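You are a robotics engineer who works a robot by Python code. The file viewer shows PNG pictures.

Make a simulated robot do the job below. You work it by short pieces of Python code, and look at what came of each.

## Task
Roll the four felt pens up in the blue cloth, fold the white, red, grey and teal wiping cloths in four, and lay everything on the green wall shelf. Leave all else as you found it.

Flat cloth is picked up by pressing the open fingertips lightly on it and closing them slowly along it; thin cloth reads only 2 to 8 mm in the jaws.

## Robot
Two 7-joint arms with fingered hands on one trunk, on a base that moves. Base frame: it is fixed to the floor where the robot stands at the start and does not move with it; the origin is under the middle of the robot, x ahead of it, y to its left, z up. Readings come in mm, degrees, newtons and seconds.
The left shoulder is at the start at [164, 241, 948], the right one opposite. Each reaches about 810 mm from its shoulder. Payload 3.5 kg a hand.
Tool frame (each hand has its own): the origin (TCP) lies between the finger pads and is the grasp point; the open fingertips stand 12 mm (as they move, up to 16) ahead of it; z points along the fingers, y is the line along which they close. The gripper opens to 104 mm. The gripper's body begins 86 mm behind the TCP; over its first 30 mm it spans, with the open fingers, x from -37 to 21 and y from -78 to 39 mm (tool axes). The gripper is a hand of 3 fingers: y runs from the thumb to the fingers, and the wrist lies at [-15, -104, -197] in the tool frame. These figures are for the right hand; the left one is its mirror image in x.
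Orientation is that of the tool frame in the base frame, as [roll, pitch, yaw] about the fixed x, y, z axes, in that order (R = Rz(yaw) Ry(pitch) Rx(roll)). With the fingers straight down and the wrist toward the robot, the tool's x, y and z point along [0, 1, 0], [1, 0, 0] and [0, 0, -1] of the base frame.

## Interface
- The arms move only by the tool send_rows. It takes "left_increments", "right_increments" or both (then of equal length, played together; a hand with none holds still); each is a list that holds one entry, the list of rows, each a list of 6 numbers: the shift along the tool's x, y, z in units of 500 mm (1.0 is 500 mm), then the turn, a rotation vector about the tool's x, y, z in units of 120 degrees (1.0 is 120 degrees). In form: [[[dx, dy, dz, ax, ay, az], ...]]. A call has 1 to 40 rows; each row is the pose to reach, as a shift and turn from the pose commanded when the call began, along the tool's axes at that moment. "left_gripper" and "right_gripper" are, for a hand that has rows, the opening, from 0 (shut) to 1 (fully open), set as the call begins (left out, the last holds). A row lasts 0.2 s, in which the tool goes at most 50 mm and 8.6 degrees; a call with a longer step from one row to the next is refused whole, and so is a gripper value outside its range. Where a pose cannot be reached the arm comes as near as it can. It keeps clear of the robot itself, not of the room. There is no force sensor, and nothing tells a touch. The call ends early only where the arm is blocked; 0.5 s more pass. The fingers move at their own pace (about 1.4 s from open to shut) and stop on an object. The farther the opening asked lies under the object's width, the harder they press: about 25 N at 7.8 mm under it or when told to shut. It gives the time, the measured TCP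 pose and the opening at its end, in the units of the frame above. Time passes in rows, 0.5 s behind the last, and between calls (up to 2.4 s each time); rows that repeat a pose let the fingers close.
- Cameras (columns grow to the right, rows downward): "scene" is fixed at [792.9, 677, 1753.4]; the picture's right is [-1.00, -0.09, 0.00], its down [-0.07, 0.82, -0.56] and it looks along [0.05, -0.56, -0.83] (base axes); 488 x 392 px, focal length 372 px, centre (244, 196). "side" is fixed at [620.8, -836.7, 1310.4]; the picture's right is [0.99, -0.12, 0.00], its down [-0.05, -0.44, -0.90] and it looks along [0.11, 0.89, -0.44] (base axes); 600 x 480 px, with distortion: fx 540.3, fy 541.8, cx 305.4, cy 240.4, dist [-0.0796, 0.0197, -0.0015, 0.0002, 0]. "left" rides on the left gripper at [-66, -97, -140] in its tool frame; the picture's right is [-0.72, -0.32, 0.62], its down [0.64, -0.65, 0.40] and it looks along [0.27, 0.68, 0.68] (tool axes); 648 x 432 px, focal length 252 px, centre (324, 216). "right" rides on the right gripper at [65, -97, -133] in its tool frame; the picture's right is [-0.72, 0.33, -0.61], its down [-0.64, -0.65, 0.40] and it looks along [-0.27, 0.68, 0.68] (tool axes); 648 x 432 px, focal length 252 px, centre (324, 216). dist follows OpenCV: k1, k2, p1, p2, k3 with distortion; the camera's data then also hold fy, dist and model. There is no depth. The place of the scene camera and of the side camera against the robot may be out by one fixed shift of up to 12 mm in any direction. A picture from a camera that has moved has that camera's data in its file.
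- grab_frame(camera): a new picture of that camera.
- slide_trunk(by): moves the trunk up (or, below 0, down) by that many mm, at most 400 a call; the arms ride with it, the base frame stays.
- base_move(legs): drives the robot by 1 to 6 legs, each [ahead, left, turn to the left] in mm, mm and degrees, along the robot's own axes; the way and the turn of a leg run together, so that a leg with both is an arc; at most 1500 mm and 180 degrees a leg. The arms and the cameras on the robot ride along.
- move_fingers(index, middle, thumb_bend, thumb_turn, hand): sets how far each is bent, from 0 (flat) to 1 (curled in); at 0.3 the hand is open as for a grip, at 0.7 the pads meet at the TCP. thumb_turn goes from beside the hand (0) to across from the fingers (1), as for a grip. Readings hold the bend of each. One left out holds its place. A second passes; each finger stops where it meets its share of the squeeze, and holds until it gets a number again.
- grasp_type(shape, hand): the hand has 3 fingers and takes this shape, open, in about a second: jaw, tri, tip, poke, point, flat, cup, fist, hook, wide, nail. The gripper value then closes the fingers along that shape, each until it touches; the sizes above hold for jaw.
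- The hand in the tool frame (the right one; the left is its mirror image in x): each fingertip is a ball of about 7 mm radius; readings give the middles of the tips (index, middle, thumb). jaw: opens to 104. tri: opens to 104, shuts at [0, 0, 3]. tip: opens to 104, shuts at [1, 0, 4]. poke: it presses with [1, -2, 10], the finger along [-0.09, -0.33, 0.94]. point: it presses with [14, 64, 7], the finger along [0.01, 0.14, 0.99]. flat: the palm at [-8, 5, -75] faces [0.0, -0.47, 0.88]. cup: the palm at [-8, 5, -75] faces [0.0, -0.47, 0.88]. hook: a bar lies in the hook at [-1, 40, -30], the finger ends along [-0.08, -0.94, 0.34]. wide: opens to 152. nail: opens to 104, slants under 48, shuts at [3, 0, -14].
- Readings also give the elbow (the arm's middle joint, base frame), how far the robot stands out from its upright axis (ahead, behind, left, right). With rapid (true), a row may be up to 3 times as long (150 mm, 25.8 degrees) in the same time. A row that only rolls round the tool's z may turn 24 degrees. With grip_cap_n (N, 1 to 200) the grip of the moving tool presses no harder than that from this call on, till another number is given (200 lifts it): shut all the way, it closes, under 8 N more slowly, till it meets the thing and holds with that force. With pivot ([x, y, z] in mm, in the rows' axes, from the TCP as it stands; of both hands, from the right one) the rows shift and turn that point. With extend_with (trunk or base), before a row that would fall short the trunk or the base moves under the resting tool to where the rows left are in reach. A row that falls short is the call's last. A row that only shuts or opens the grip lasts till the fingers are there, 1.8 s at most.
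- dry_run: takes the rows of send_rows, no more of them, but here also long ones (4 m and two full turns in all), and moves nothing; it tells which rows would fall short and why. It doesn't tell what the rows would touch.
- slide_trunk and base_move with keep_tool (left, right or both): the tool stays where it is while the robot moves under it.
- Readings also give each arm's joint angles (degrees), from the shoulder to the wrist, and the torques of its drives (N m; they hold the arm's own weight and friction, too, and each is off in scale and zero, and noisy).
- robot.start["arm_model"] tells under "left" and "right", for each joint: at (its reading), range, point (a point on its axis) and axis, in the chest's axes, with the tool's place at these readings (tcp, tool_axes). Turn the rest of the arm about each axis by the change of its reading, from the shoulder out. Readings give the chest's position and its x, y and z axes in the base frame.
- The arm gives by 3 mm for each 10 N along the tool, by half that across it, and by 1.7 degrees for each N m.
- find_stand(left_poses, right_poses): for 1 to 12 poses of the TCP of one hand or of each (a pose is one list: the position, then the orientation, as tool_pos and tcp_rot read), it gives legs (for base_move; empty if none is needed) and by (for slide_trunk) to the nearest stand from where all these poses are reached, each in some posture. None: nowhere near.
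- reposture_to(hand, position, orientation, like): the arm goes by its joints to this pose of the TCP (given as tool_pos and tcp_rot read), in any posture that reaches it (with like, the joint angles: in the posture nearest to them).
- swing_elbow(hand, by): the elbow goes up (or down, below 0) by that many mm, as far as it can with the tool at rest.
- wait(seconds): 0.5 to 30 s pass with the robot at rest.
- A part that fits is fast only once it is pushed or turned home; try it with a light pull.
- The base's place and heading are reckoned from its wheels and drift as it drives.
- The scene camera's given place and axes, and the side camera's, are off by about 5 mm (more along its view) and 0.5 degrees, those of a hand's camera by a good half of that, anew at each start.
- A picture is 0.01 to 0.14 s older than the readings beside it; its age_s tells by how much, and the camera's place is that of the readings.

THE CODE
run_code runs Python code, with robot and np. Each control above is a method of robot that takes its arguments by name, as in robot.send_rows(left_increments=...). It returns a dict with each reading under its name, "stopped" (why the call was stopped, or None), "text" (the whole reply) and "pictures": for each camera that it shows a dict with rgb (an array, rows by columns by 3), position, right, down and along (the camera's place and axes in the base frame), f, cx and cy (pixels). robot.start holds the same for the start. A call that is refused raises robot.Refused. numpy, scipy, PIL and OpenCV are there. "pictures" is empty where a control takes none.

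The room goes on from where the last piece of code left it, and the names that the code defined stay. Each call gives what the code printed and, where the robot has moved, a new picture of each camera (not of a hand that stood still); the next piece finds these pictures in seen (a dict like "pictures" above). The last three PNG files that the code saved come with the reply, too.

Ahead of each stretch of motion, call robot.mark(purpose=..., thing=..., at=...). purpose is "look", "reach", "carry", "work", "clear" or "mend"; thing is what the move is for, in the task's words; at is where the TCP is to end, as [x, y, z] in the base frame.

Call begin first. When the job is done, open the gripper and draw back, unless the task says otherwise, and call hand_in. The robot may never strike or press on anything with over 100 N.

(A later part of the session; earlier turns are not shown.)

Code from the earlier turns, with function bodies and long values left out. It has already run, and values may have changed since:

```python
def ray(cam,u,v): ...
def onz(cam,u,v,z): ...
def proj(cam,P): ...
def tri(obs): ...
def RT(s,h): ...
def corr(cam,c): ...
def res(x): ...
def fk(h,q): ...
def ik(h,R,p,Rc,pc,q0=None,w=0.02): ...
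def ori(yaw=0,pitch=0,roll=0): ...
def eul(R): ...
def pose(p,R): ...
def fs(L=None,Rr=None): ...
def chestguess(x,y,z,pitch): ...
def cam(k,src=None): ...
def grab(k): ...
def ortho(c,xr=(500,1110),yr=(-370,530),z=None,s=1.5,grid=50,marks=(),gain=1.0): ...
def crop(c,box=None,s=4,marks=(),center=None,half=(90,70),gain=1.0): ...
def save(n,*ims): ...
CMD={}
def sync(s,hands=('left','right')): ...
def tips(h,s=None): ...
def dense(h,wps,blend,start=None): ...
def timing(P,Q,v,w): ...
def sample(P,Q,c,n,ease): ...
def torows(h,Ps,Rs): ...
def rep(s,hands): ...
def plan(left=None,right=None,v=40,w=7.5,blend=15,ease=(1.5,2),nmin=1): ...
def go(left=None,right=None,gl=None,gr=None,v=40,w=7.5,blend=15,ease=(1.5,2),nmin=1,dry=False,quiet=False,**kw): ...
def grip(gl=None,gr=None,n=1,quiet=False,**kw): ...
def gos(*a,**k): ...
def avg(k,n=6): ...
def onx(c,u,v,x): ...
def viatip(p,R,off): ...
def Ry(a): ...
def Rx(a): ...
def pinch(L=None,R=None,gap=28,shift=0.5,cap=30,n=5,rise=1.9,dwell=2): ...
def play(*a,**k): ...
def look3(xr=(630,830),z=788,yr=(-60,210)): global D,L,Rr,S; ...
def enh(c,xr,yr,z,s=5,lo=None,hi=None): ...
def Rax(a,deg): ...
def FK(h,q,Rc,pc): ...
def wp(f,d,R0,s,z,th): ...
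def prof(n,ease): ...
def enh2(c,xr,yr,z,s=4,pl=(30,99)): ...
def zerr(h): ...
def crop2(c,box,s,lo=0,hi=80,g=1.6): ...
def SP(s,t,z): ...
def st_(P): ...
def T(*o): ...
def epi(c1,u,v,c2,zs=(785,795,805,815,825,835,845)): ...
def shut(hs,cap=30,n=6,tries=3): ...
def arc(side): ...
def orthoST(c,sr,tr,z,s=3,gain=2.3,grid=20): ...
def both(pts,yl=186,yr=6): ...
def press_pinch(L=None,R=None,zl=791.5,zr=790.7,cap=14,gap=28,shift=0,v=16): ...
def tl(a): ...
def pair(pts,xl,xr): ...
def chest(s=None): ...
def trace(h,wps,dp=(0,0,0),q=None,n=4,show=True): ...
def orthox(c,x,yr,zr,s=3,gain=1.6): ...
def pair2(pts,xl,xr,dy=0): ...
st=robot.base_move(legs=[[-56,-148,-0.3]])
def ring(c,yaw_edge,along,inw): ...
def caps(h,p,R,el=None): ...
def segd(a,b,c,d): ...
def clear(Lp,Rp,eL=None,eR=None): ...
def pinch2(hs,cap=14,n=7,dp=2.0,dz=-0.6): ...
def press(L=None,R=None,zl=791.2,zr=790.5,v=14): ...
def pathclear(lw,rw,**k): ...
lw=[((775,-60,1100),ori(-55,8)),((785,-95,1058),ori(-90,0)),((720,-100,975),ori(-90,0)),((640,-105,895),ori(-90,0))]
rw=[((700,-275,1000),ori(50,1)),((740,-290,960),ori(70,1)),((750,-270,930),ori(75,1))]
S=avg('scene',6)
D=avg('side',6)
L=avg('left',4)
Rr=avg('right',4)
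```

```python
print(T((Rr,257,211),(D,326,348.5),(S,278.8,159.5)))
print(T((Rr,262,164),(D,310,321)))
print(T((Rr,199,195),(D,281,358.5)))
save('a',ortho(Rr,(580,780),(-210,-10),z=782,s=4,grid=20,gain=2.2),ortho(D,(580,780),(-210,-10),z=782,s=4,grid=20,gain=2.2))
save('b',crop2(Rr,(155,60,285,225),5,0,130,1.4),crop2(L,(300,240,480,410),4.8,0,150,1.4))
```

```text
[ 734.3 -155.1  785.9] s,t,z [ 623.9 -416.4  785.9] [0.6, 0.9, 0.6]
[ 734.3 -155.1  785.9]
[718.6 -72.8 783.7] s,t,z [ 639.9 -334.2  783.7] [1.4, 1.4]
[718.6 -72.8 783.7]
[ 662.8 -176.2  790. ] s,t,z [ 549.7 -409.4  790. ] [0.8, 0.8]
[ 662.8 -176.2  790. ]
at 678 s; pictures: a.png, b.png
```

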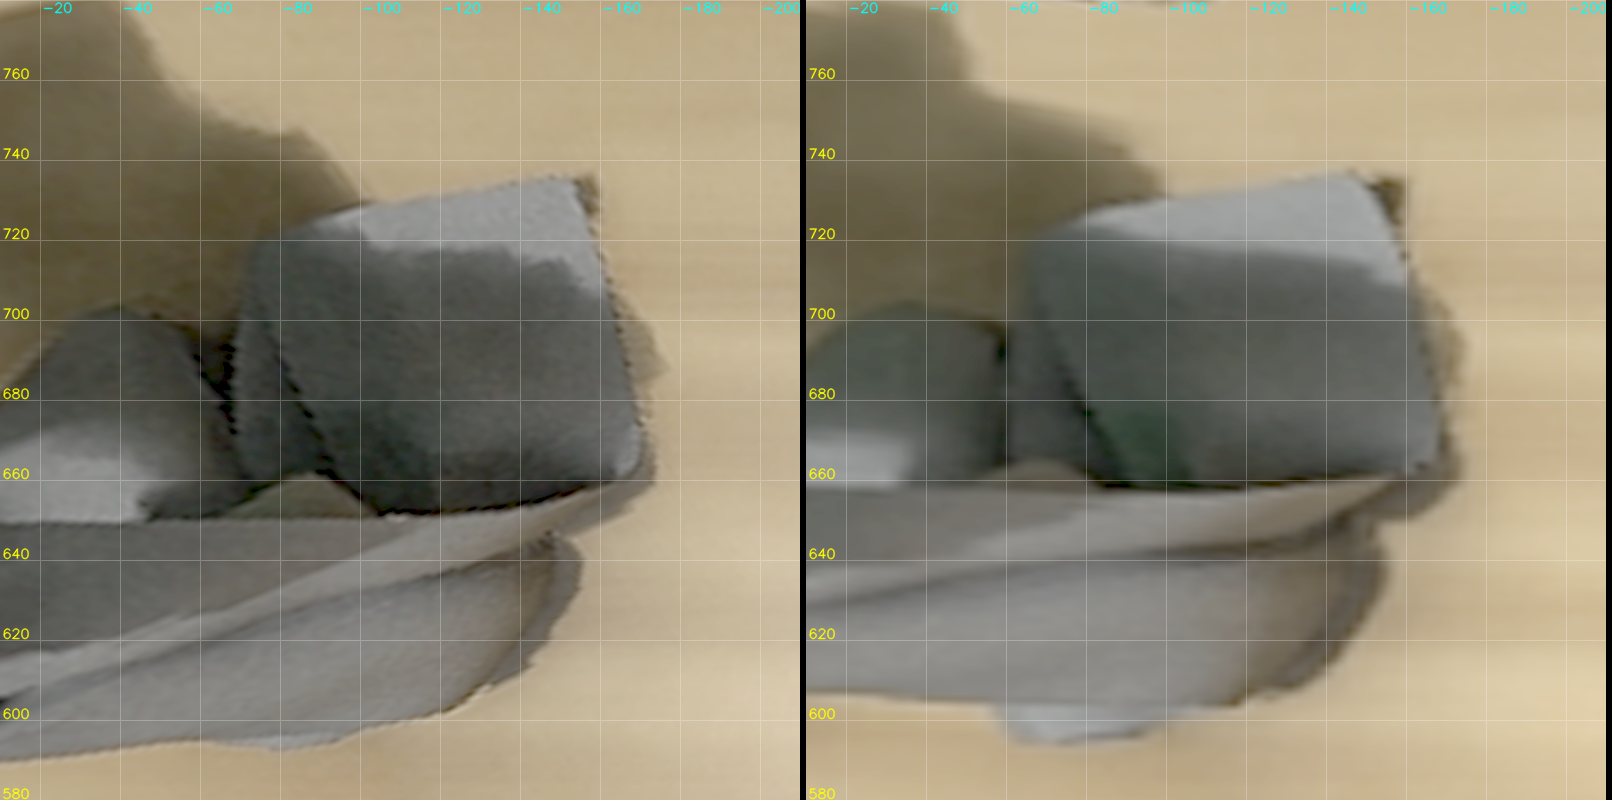

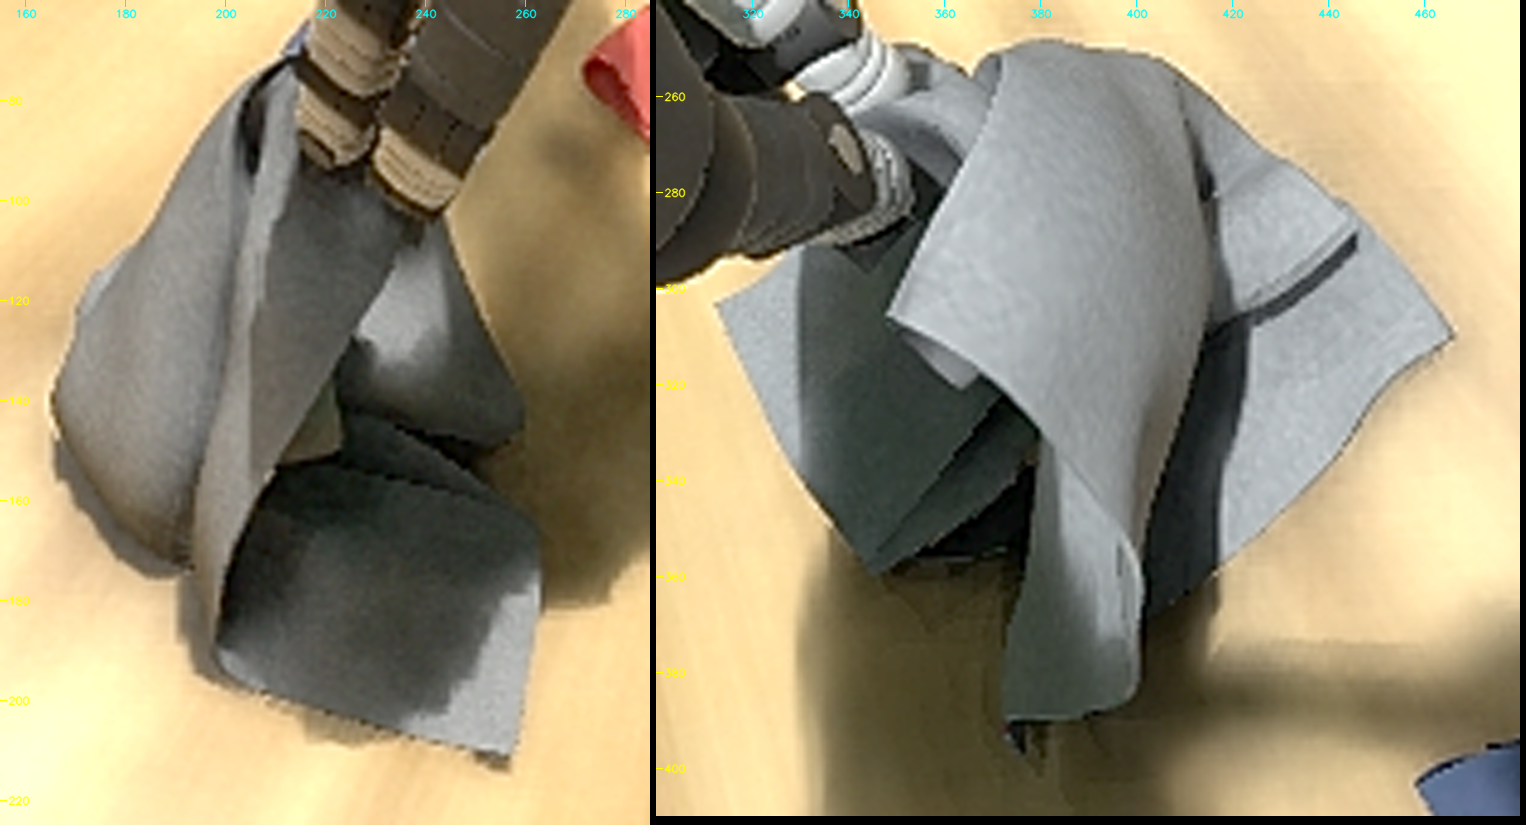

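```python
robot.mark(purpose='reach',thing='grey wiping cloth (second corner)',at=[712,-124,791])
RR=ori(101,.8);p=(712,-124)
lw=[((628,-100,893),ori(-90,0))]
rw=[((735,-200,880),ori(92,1)),((714,-135,830),RR)]
print(pathclear(lw,rw,v=20),clear(lw[-1],((*p,792),RR)))
trace('right',[CMD['right'][::-1]]+rw+[((*p,792),RR)])
gos(lw,rw,gr=38,v=22)
Rr=avg('right',4)
save('a',ortho(Rr,(640,780),(-200,-40),z=782,s=5,grid=20,gain=2.2,marks=[p]),crop(Rr,(200,150,450,400),s=3,gain=2))
```

```text
(40, 'mid', 'back', 10) (35, 'mid', 'back')
right [ 735. -200.  880.] q [ 82.  32. -67.  73. 102. -75. -58.] err 0.0 margin 40 elbow [ 515. -451. 1053.] wrist [ 754. -307. 1075.]
right [ 714. -135.  830.] q [ 78.  23. -69.  70.  99. -73. -63.] err 0.0 margin 42 elbow [ 525. -405. 1026.] wrist [ 749. -237. 1026.]
right [ 712. -124.  792.] q [ 74.  20. -69.  66.  96. -71. -66.] err 0.0 margin 43 elbow [ 521. -391. 1005.] wrist [ 747. -226.  988.]
left p [ 627.8 -100.5  892.6] err [-0.2 -0.5 -0.4] rot err 0.1 w 0.0 q [74, 20, -64, 99, 79, -74, -20] tipz [887.  887.4 888.9]
right p [ 713.6 -135.7  829.6] err [-0.4 -0.7 -0.4] rot err 0.1 w 36.7 q [88, 25, -88, 70, 114, -64, -66] tipz [826.1 826.2 825.4]
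at 681 s; pictures: scene, right, left, side, a.png
```

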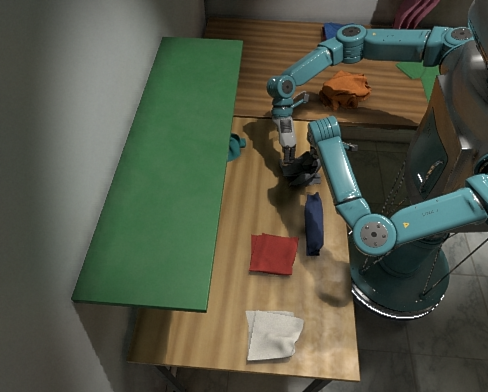

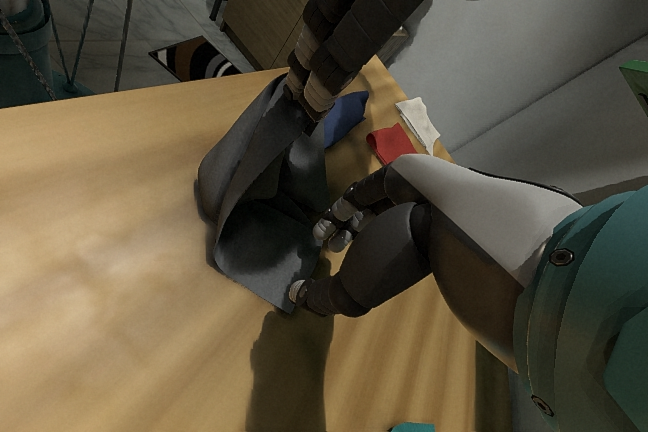

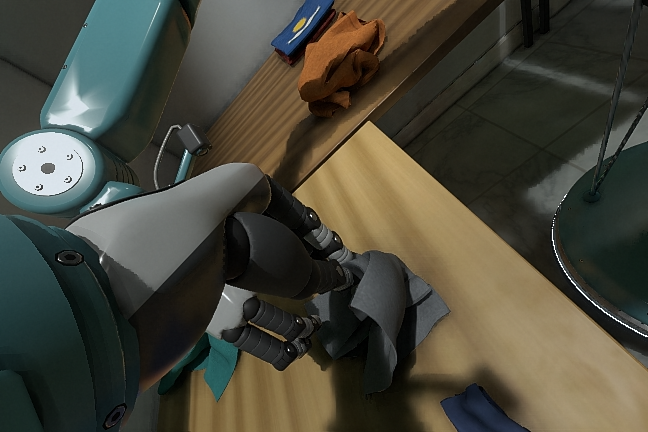

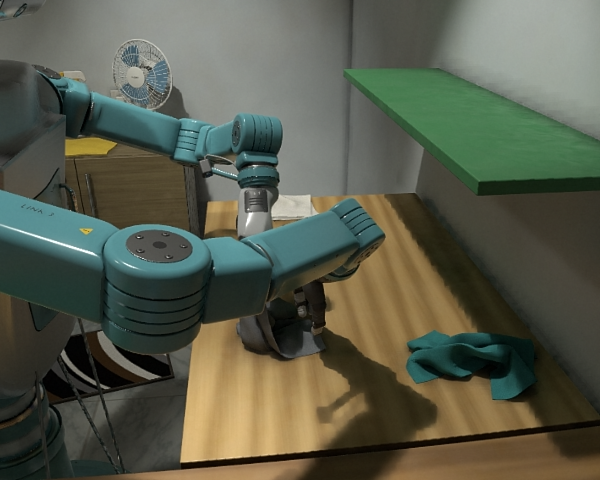

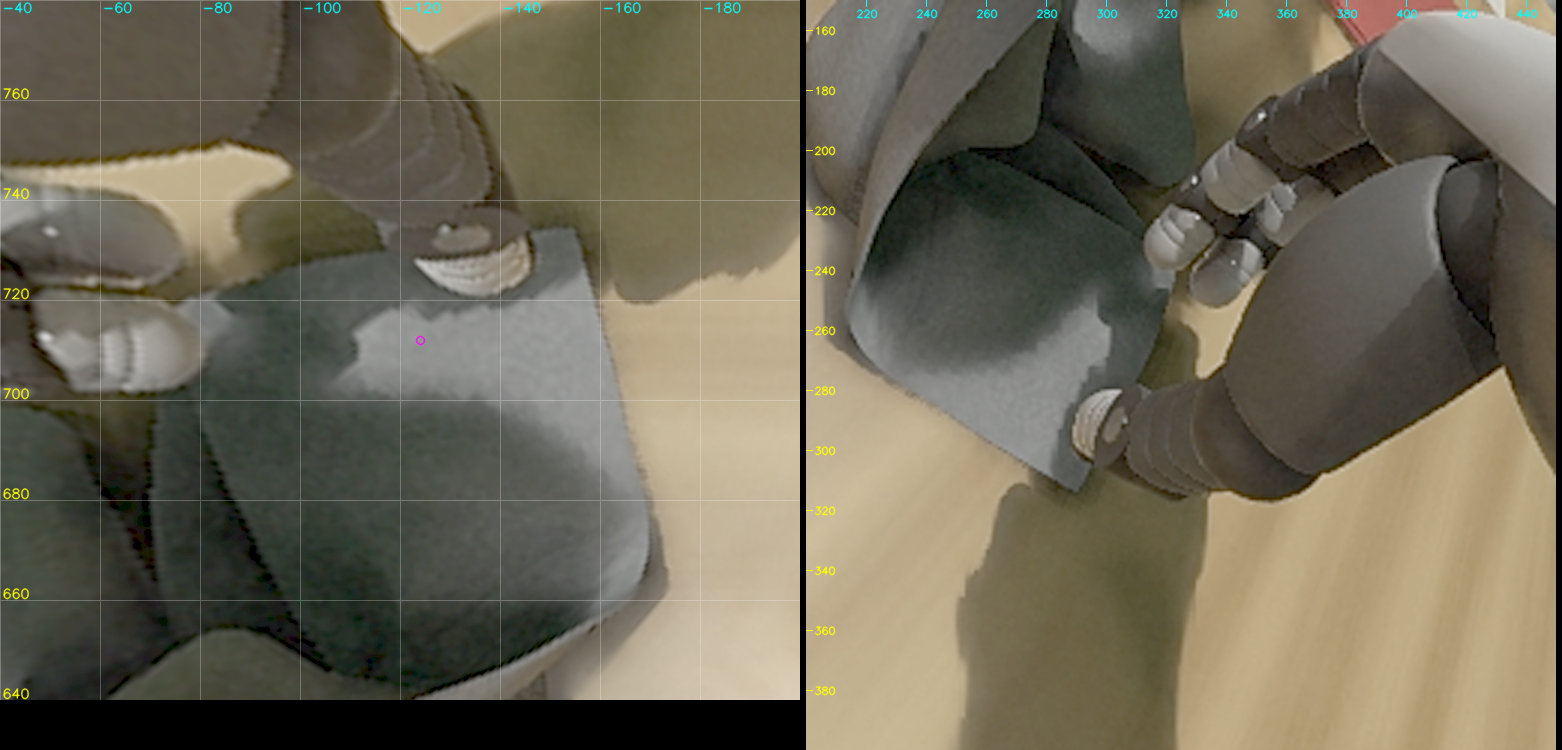

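```python
p=(713,-123)
hs=press(None,(p,RR),zr=790.3);pinch2(hs,dp=1.5)
Rr=avg('right',3);im1=crop(Rr,(220,190,400,350),s=4,gain=2)
go(None,[((p[0],p[1]-2,816),ori(101,2))],v=8)
print(st['right_fingertips'])
Rr=avg('right',3);D=avg('side',4)
save('a',im1,crop(Rr,(200,150,450,400),s=3,gain=2))
save('b',crop(D,center=(690,-125,820),half=(70,60),s=6,gain=1.6))
```

```text
above [np.float64(0.2)] [36.7]
press [np.float64(4.1)]
[('right', 2.2, np.float64(5.0), [[6.2, 10.3, 4.9], [-11.2, 8.6, 4.6], [-0.6, -7.7, 2.6]])]
right p [ 713.3 -125.6  816.6] err [ 0.3 -0.6  0.6] rot err 0.1 w 0.8 q [86, 23, -89, 68, 116, -62, -68] tipz [812.6 812.9 813.7]
[[6.1, 8.7, 4.3], [-11.5, 6.1, 3.9], [-0.6, -7.7, 2.6]]
at 687 s; pictures: scene, right, side, a.png, b.png
```

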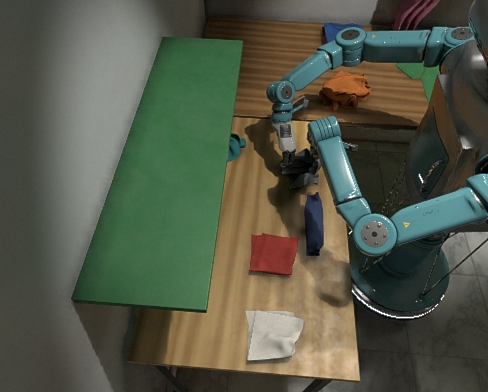

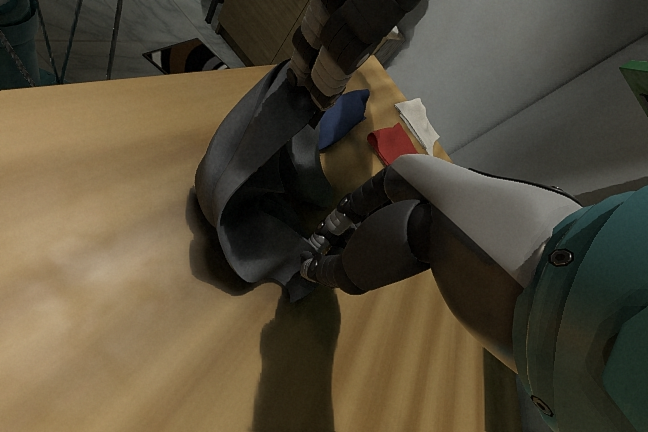

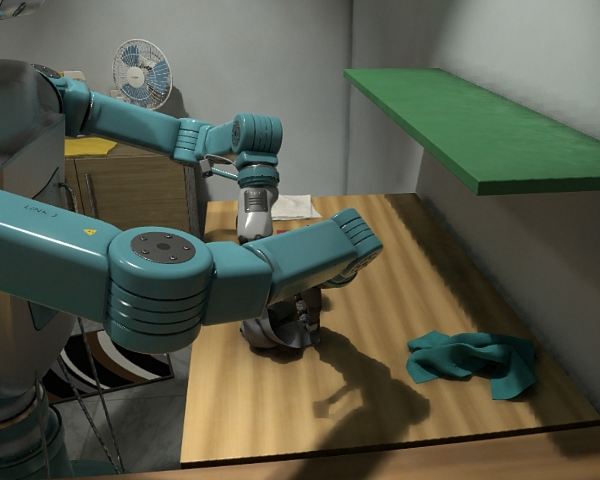

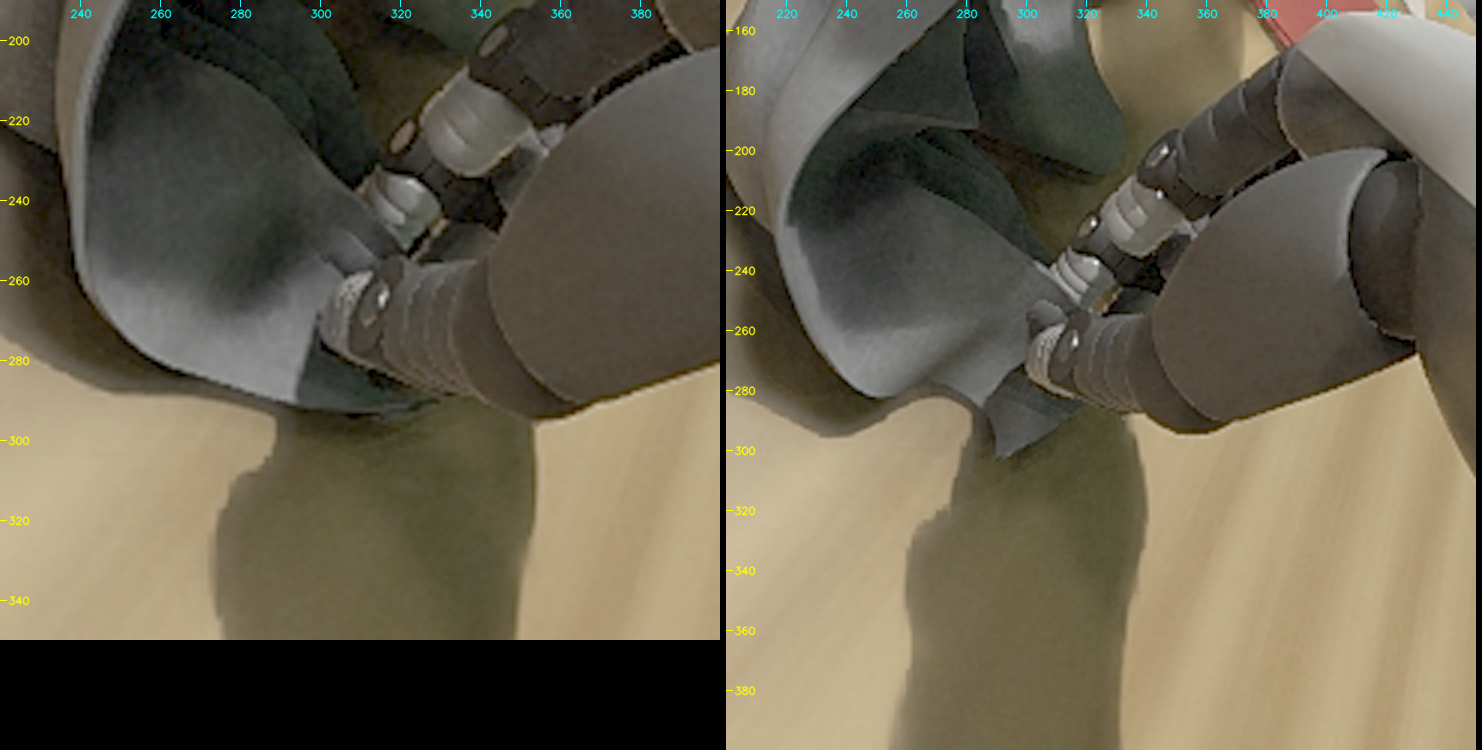

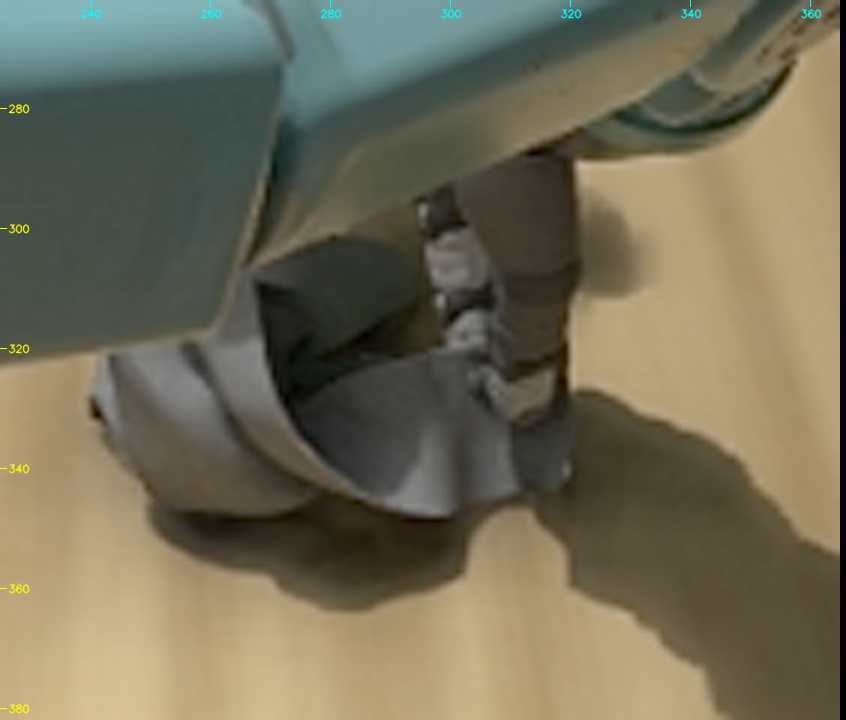

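```python
robot.mark(purpose='work',thing='grey wiping cloth (spread)',at=[705,-192,1020])
lw=[((635,-75,925),ori(-90,0)),((670,-35,980),ori(-85,0)),((700,-15,1025),ori(-75,0))]
rw=[((722,-150,875),ori(90,2)),((722,-178,960),ori(55,2)),((705,-192,1025),ori(15,2))]
print(pathclear(lw,rw,v=18))
gos(lw,rw,v=18,w=6.5)
S=avg('scene',4); D=avg('side',4); L=avg('left',3); Rr=avg('right',3)
print(st['left_fingertips'],st['right_fingertips'])
save('a',crop(L,s=1.3,gain=1.8),crop(Rr,s=1.3,gain=1.8))
save('b',crop(S,center=(700,-105,920),half=(45,55),s=7.5,gain=1.8),crop(D,center=(700,-105,920),half=(70,115),s=3.6,gain=1.6))
```

```text
(35, 'f2', 'back', 4)
left p [ 699.7  -15.3 1025.2] err [-0.3 -0.3  0.2] rot err 0.2 w 0.0 q [89, 27, -54, 92, 88, -84, -14] tipz [1019.6 1020.  1021.7]
right p [ 705.2 -192.5 1025.1] err [ 0.2 -0.5  0.1] rot err 0.2 w 0.6 q [123, 41, -99, 114, 73, -68, 63] tipz [1021.6 1021.5 1021.4]
[[-6.6, 5.4, 5.6], [10.9, 4.1, 5.2], [1.4, -6.1, 3.5]] [[5.8, 8.5, 3.8], [-12.0, 7.5, 3.9], [-1.3, -8.2, 3.4]]
at 691 s; pictures: scene, right, left, side, a.png, b.png
```

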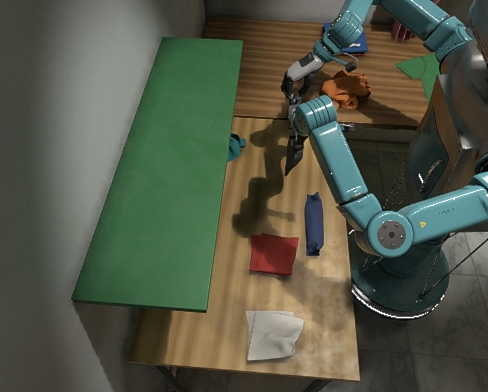

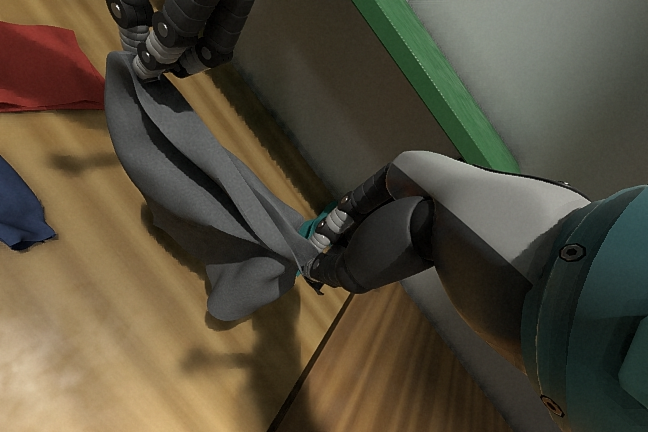

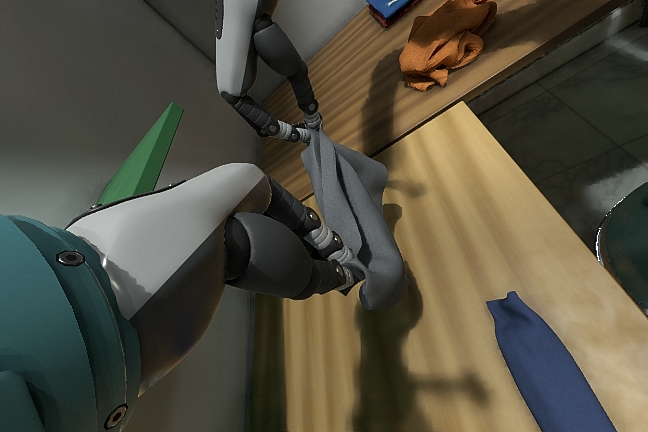

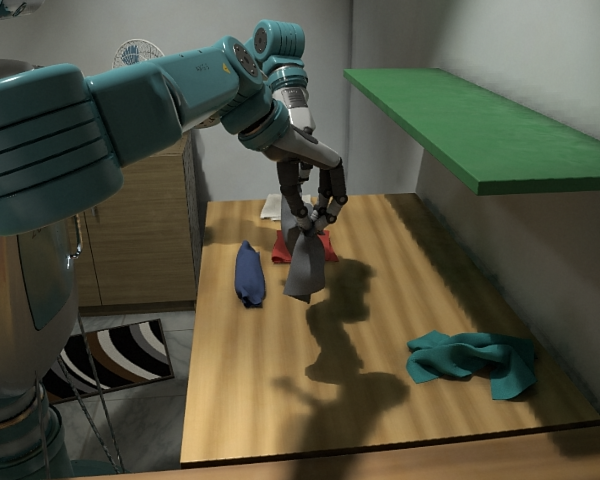

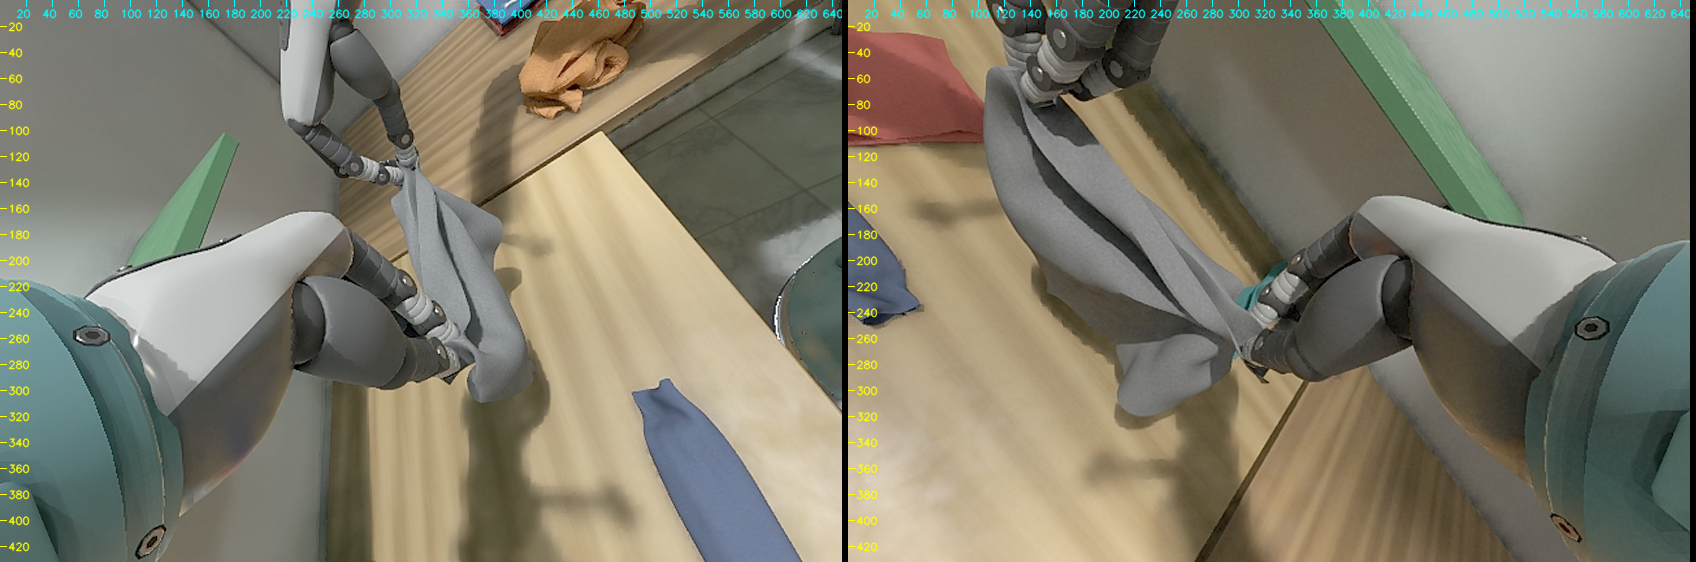

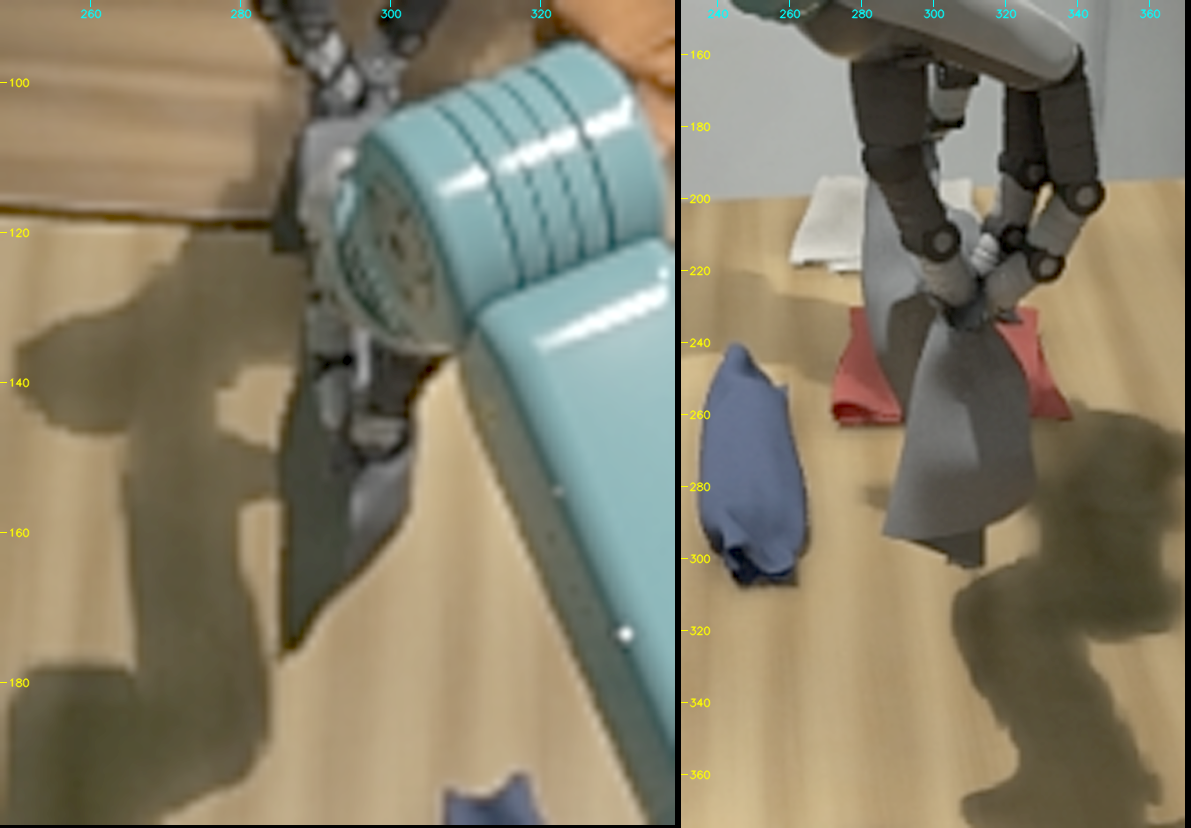

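```python
Rr=avg('right',8);L=avg('left',8);S=avg('scene',10);D=avg('side',10)
save('a',crop2(Rr,(90,30,340,340),3.2,0,130,1.3),crop2(L,(285,110,430,320),4.4,0,150,1.3))
print(T((D,287,293.5),(Rr,206,266)))
print(T((D,313,302),(S,286,176)))
save('b',crop2(D,(275,225,335,310),10,0,150,1.3),orthox(Rr,700,(-260,60),(780,1050),s=2.6,gain=2))
```

```text
[ 685.8 -144.   891.5] s,t,z [ 583.  -388.1  891.5] [11.5, 11.5]
[ 685.8 -144.   891.5]
[718.5 -63.3 816.5] s,t,z [ 643.3 -325.3  816.5] [7.6, 7.6]
[718.5 -63.3 816.5]
at 692 s; pictures: a.png, b.png
```

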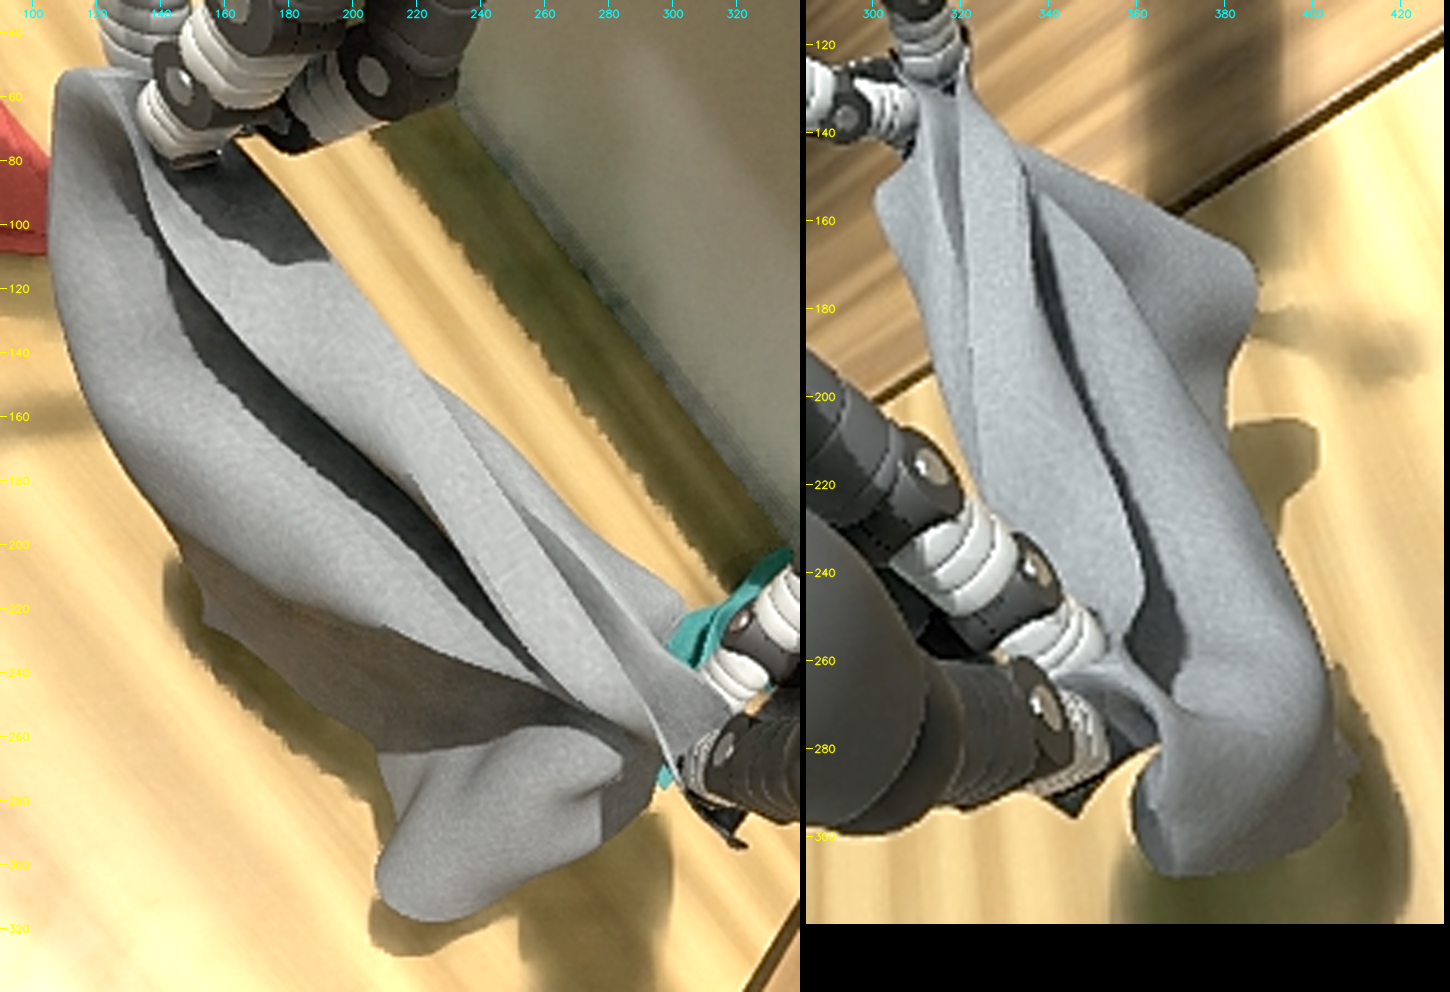

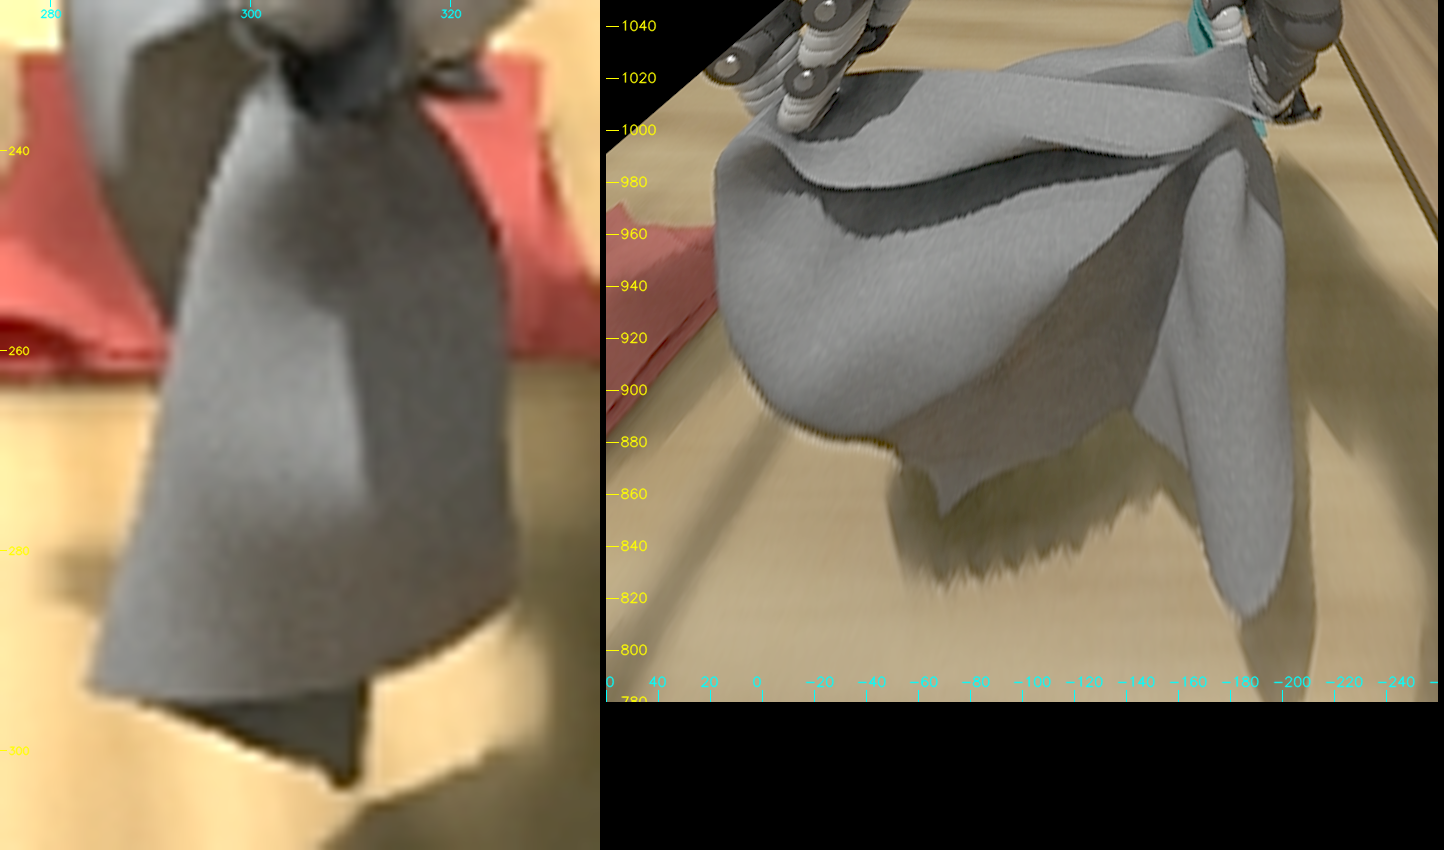

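```python
robot.mark(purpose='work',thing='grey wiping cloth (spread)',at=[805,-65,803])
RL,RR=ori(-75,0),ori(15,2)
pts=[(645,-55,1012),(640,-65,990),(690,-65,925),(760,-65,850),(806,-65,804)]
lw=[((x,y,z),RL) for x,y,z in pts];rw=[((x,y-184,z),RR) for x,y,z in pts]
gos(lw,rw,v=20,blend=20)
S=avg('scene',4); D=avg('side',4); L=avg('left',3); Rr=avg('right',3)
print(st['left_fingertips'],st['right_fingertips'])
save('a',ortho(S,(560,860),(-320,0),z=786,s=2.6,grid=20,gain=1.8),crop(D,center=(720,-160,800),half=(100,65),s=4,gain=1.6))
save('b',crop(L,s=1.3,gain=1.8),crop(Rr,s=1.3,gain=1.8))
```

```text
left p [805.7 -66.3 804.5] err [-0.3 -1.3  0.5] rot err 0.2 w 0.0 q [78, 3, -60, 39, 82, -64, -52] tipz [798.9 799.3 801. ]
right p [ 806.5 -249.   804.4] err [0.5 0.  0.4] rot err 0.3 w 0.6 q [98, 36, -110, 85, 55, -39, 56] tipz [800.9 801.8 800.7]
[[-6.6, 5.4, 5.6], [10.9, 4.1, 5.2], [1.4, -6.1, 3.5]] [[5.8, 8.5, 3.8], [-11.7, 7.3, 2.8], [-1.3, -8.2, 3.4]]
at 696 s; pictures: scene, right, left, side, a.png, b.png
```

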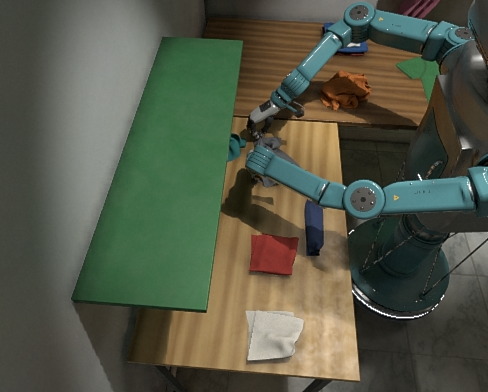

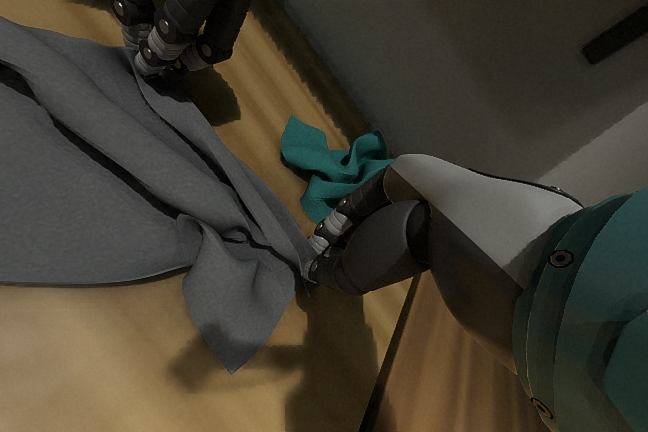

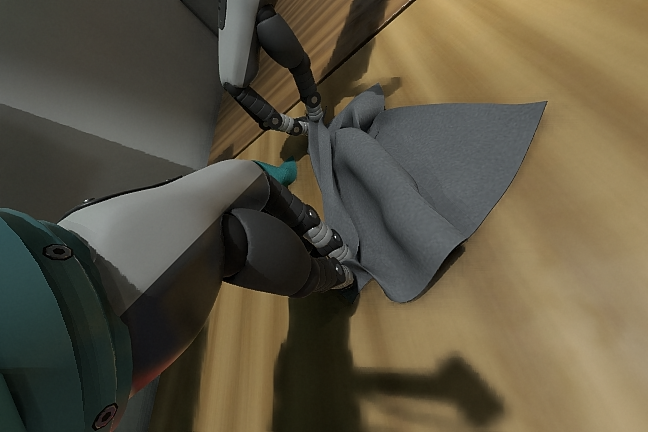

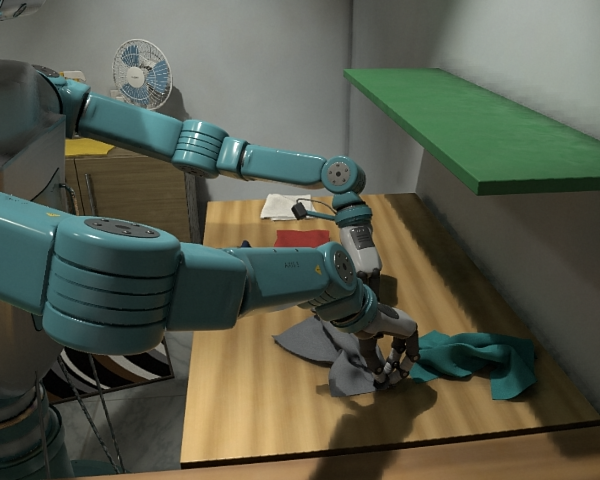

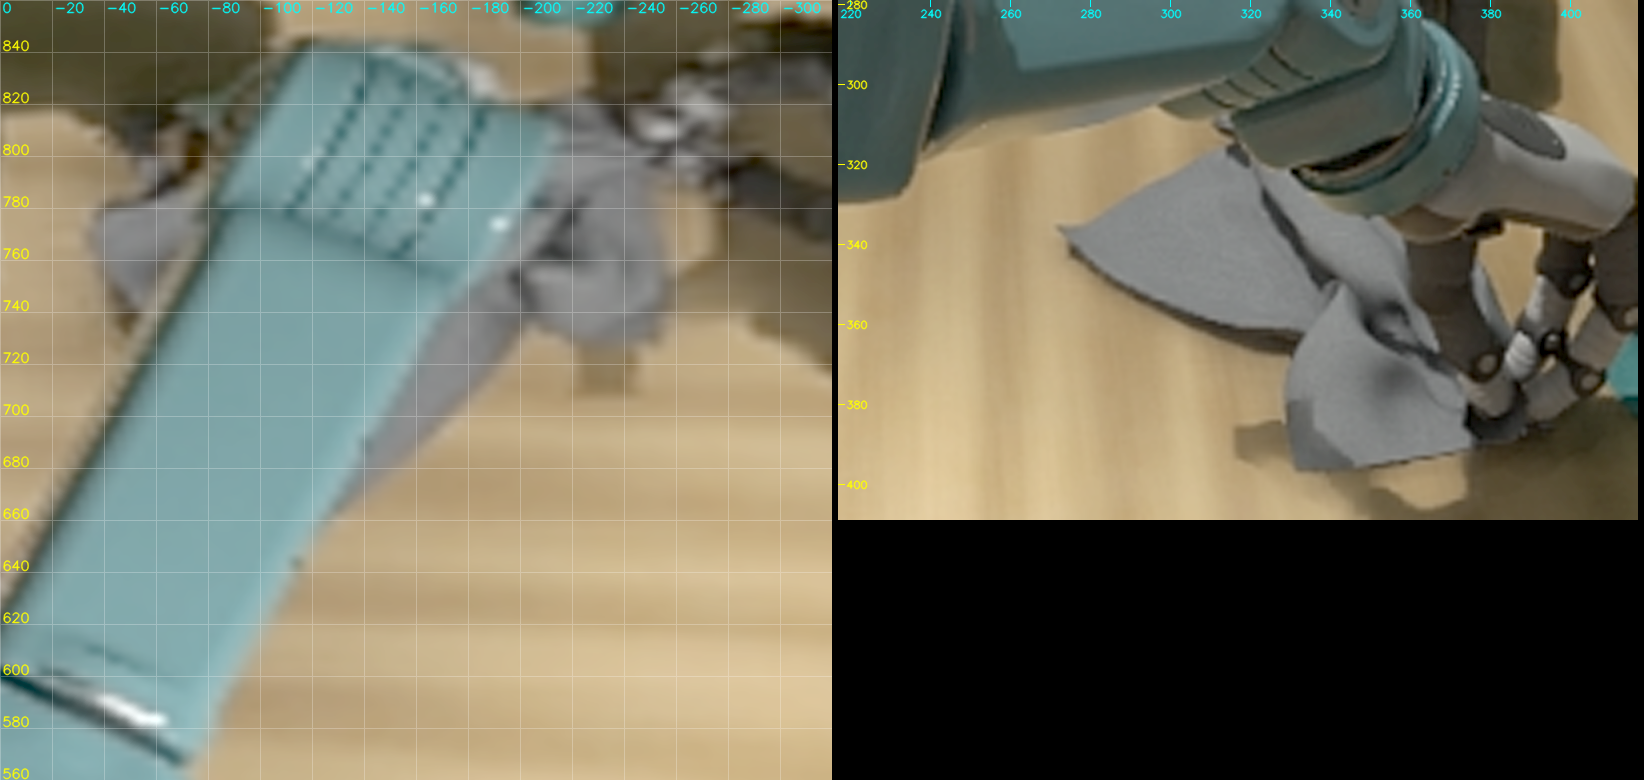

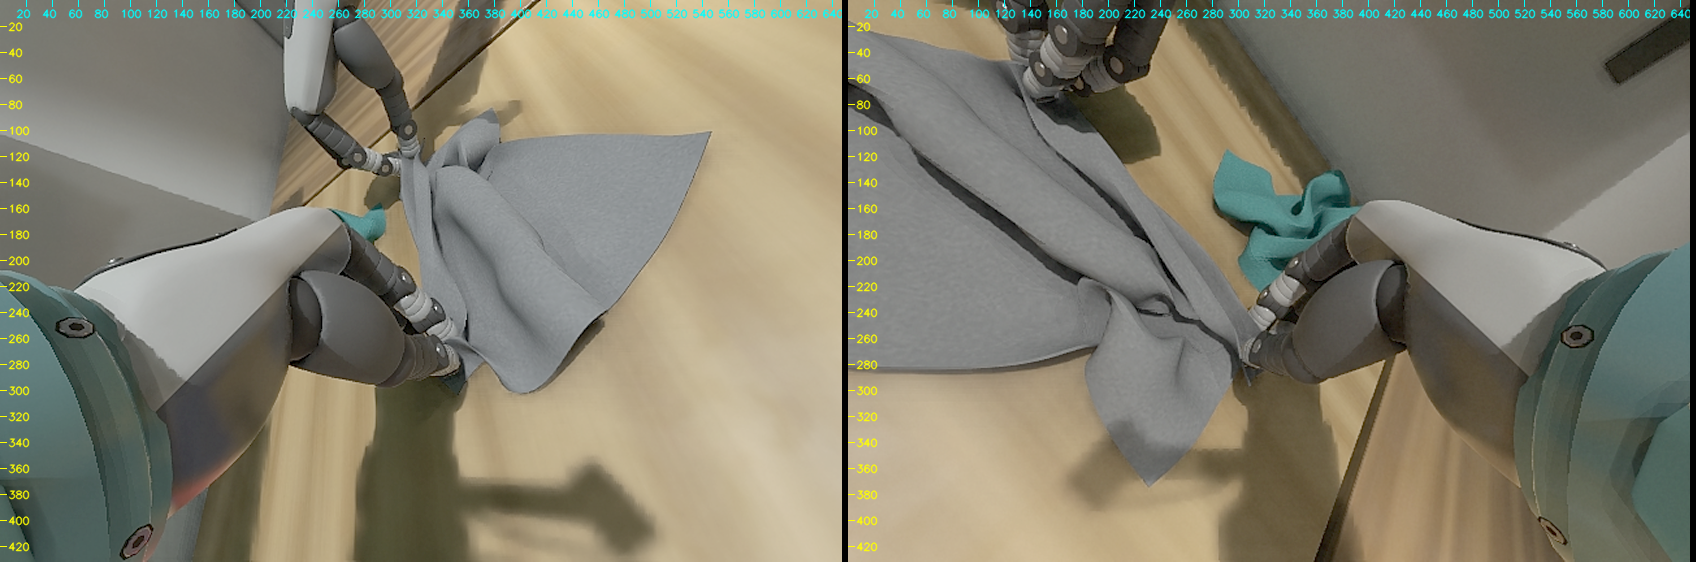

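```python
c2=T((L,547,101),(D,272,336));c3=T((Rr,231,374),(D,331,396),(L,379,84))
robot.mark(purpose='reach',thing='grey wiping cloth (free corners)',at=[690,-105,850])
grip(gl=36,gr=36,n=4,quiet=True)
lw=[((805,-62,835),ori(-75,0)),((750,-70,865),ori(-45,1)),((690,-85,858),ori(-15,1))]
rw=[((806,-252,840),ori(15,2)),((775,-262,862),ori(18,1)),((745,-268,852),ori(20,1))]
print(pathclear(lw,rw,v=25))
gos(lw,rw,v=25,blend=15)
S=avg('scene',4); D=avg('side',4); L=avg('left',4); Rr=avg('right',4)
save('a',ortho(L,(620,860),(-300,-20),z=786,s=2.9,grid=20,gain=1.8),ortho(Rr,(620,860),(-300,-20),z=786,s=2.9,grid=20,gain=1.8))
save('b',crop(D,center=(740,-170,800),half=(90,60),s=5,gain=1.6),crop(Rr,(100,130,400,400),s=2.3,gain=1.8))
```

```text
[ 652.3 -117.5  790.5] s,t,z [ 561.7 -351.   790.5] [0.3, 0.3]
[ 727.4 -257.9  781. ] s,t,z [ 579.3 -509.2  781. ] [0.7, 0.9, 0.6]
(85, 'cam', 'cam', 10)
left p [689.8 -85.3 857.9] err [-0.2 -0.3 -0.1] rot err 0.4 w 36.1 q [71, 15, -71, 105, 29, -88, 61] tipz [854.1 853.8 854. ]
right p [ 745.2 -268.4  852.2] err [ 0.2 -0.4  0.2] rot err 0.2 w 37.2 q [105, 49, -111, 104, 57, -44, 53] tipz [848.3 848.3 848.8]
at 701 s; pictures: scene, right, left, side, a.png, b.png
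```

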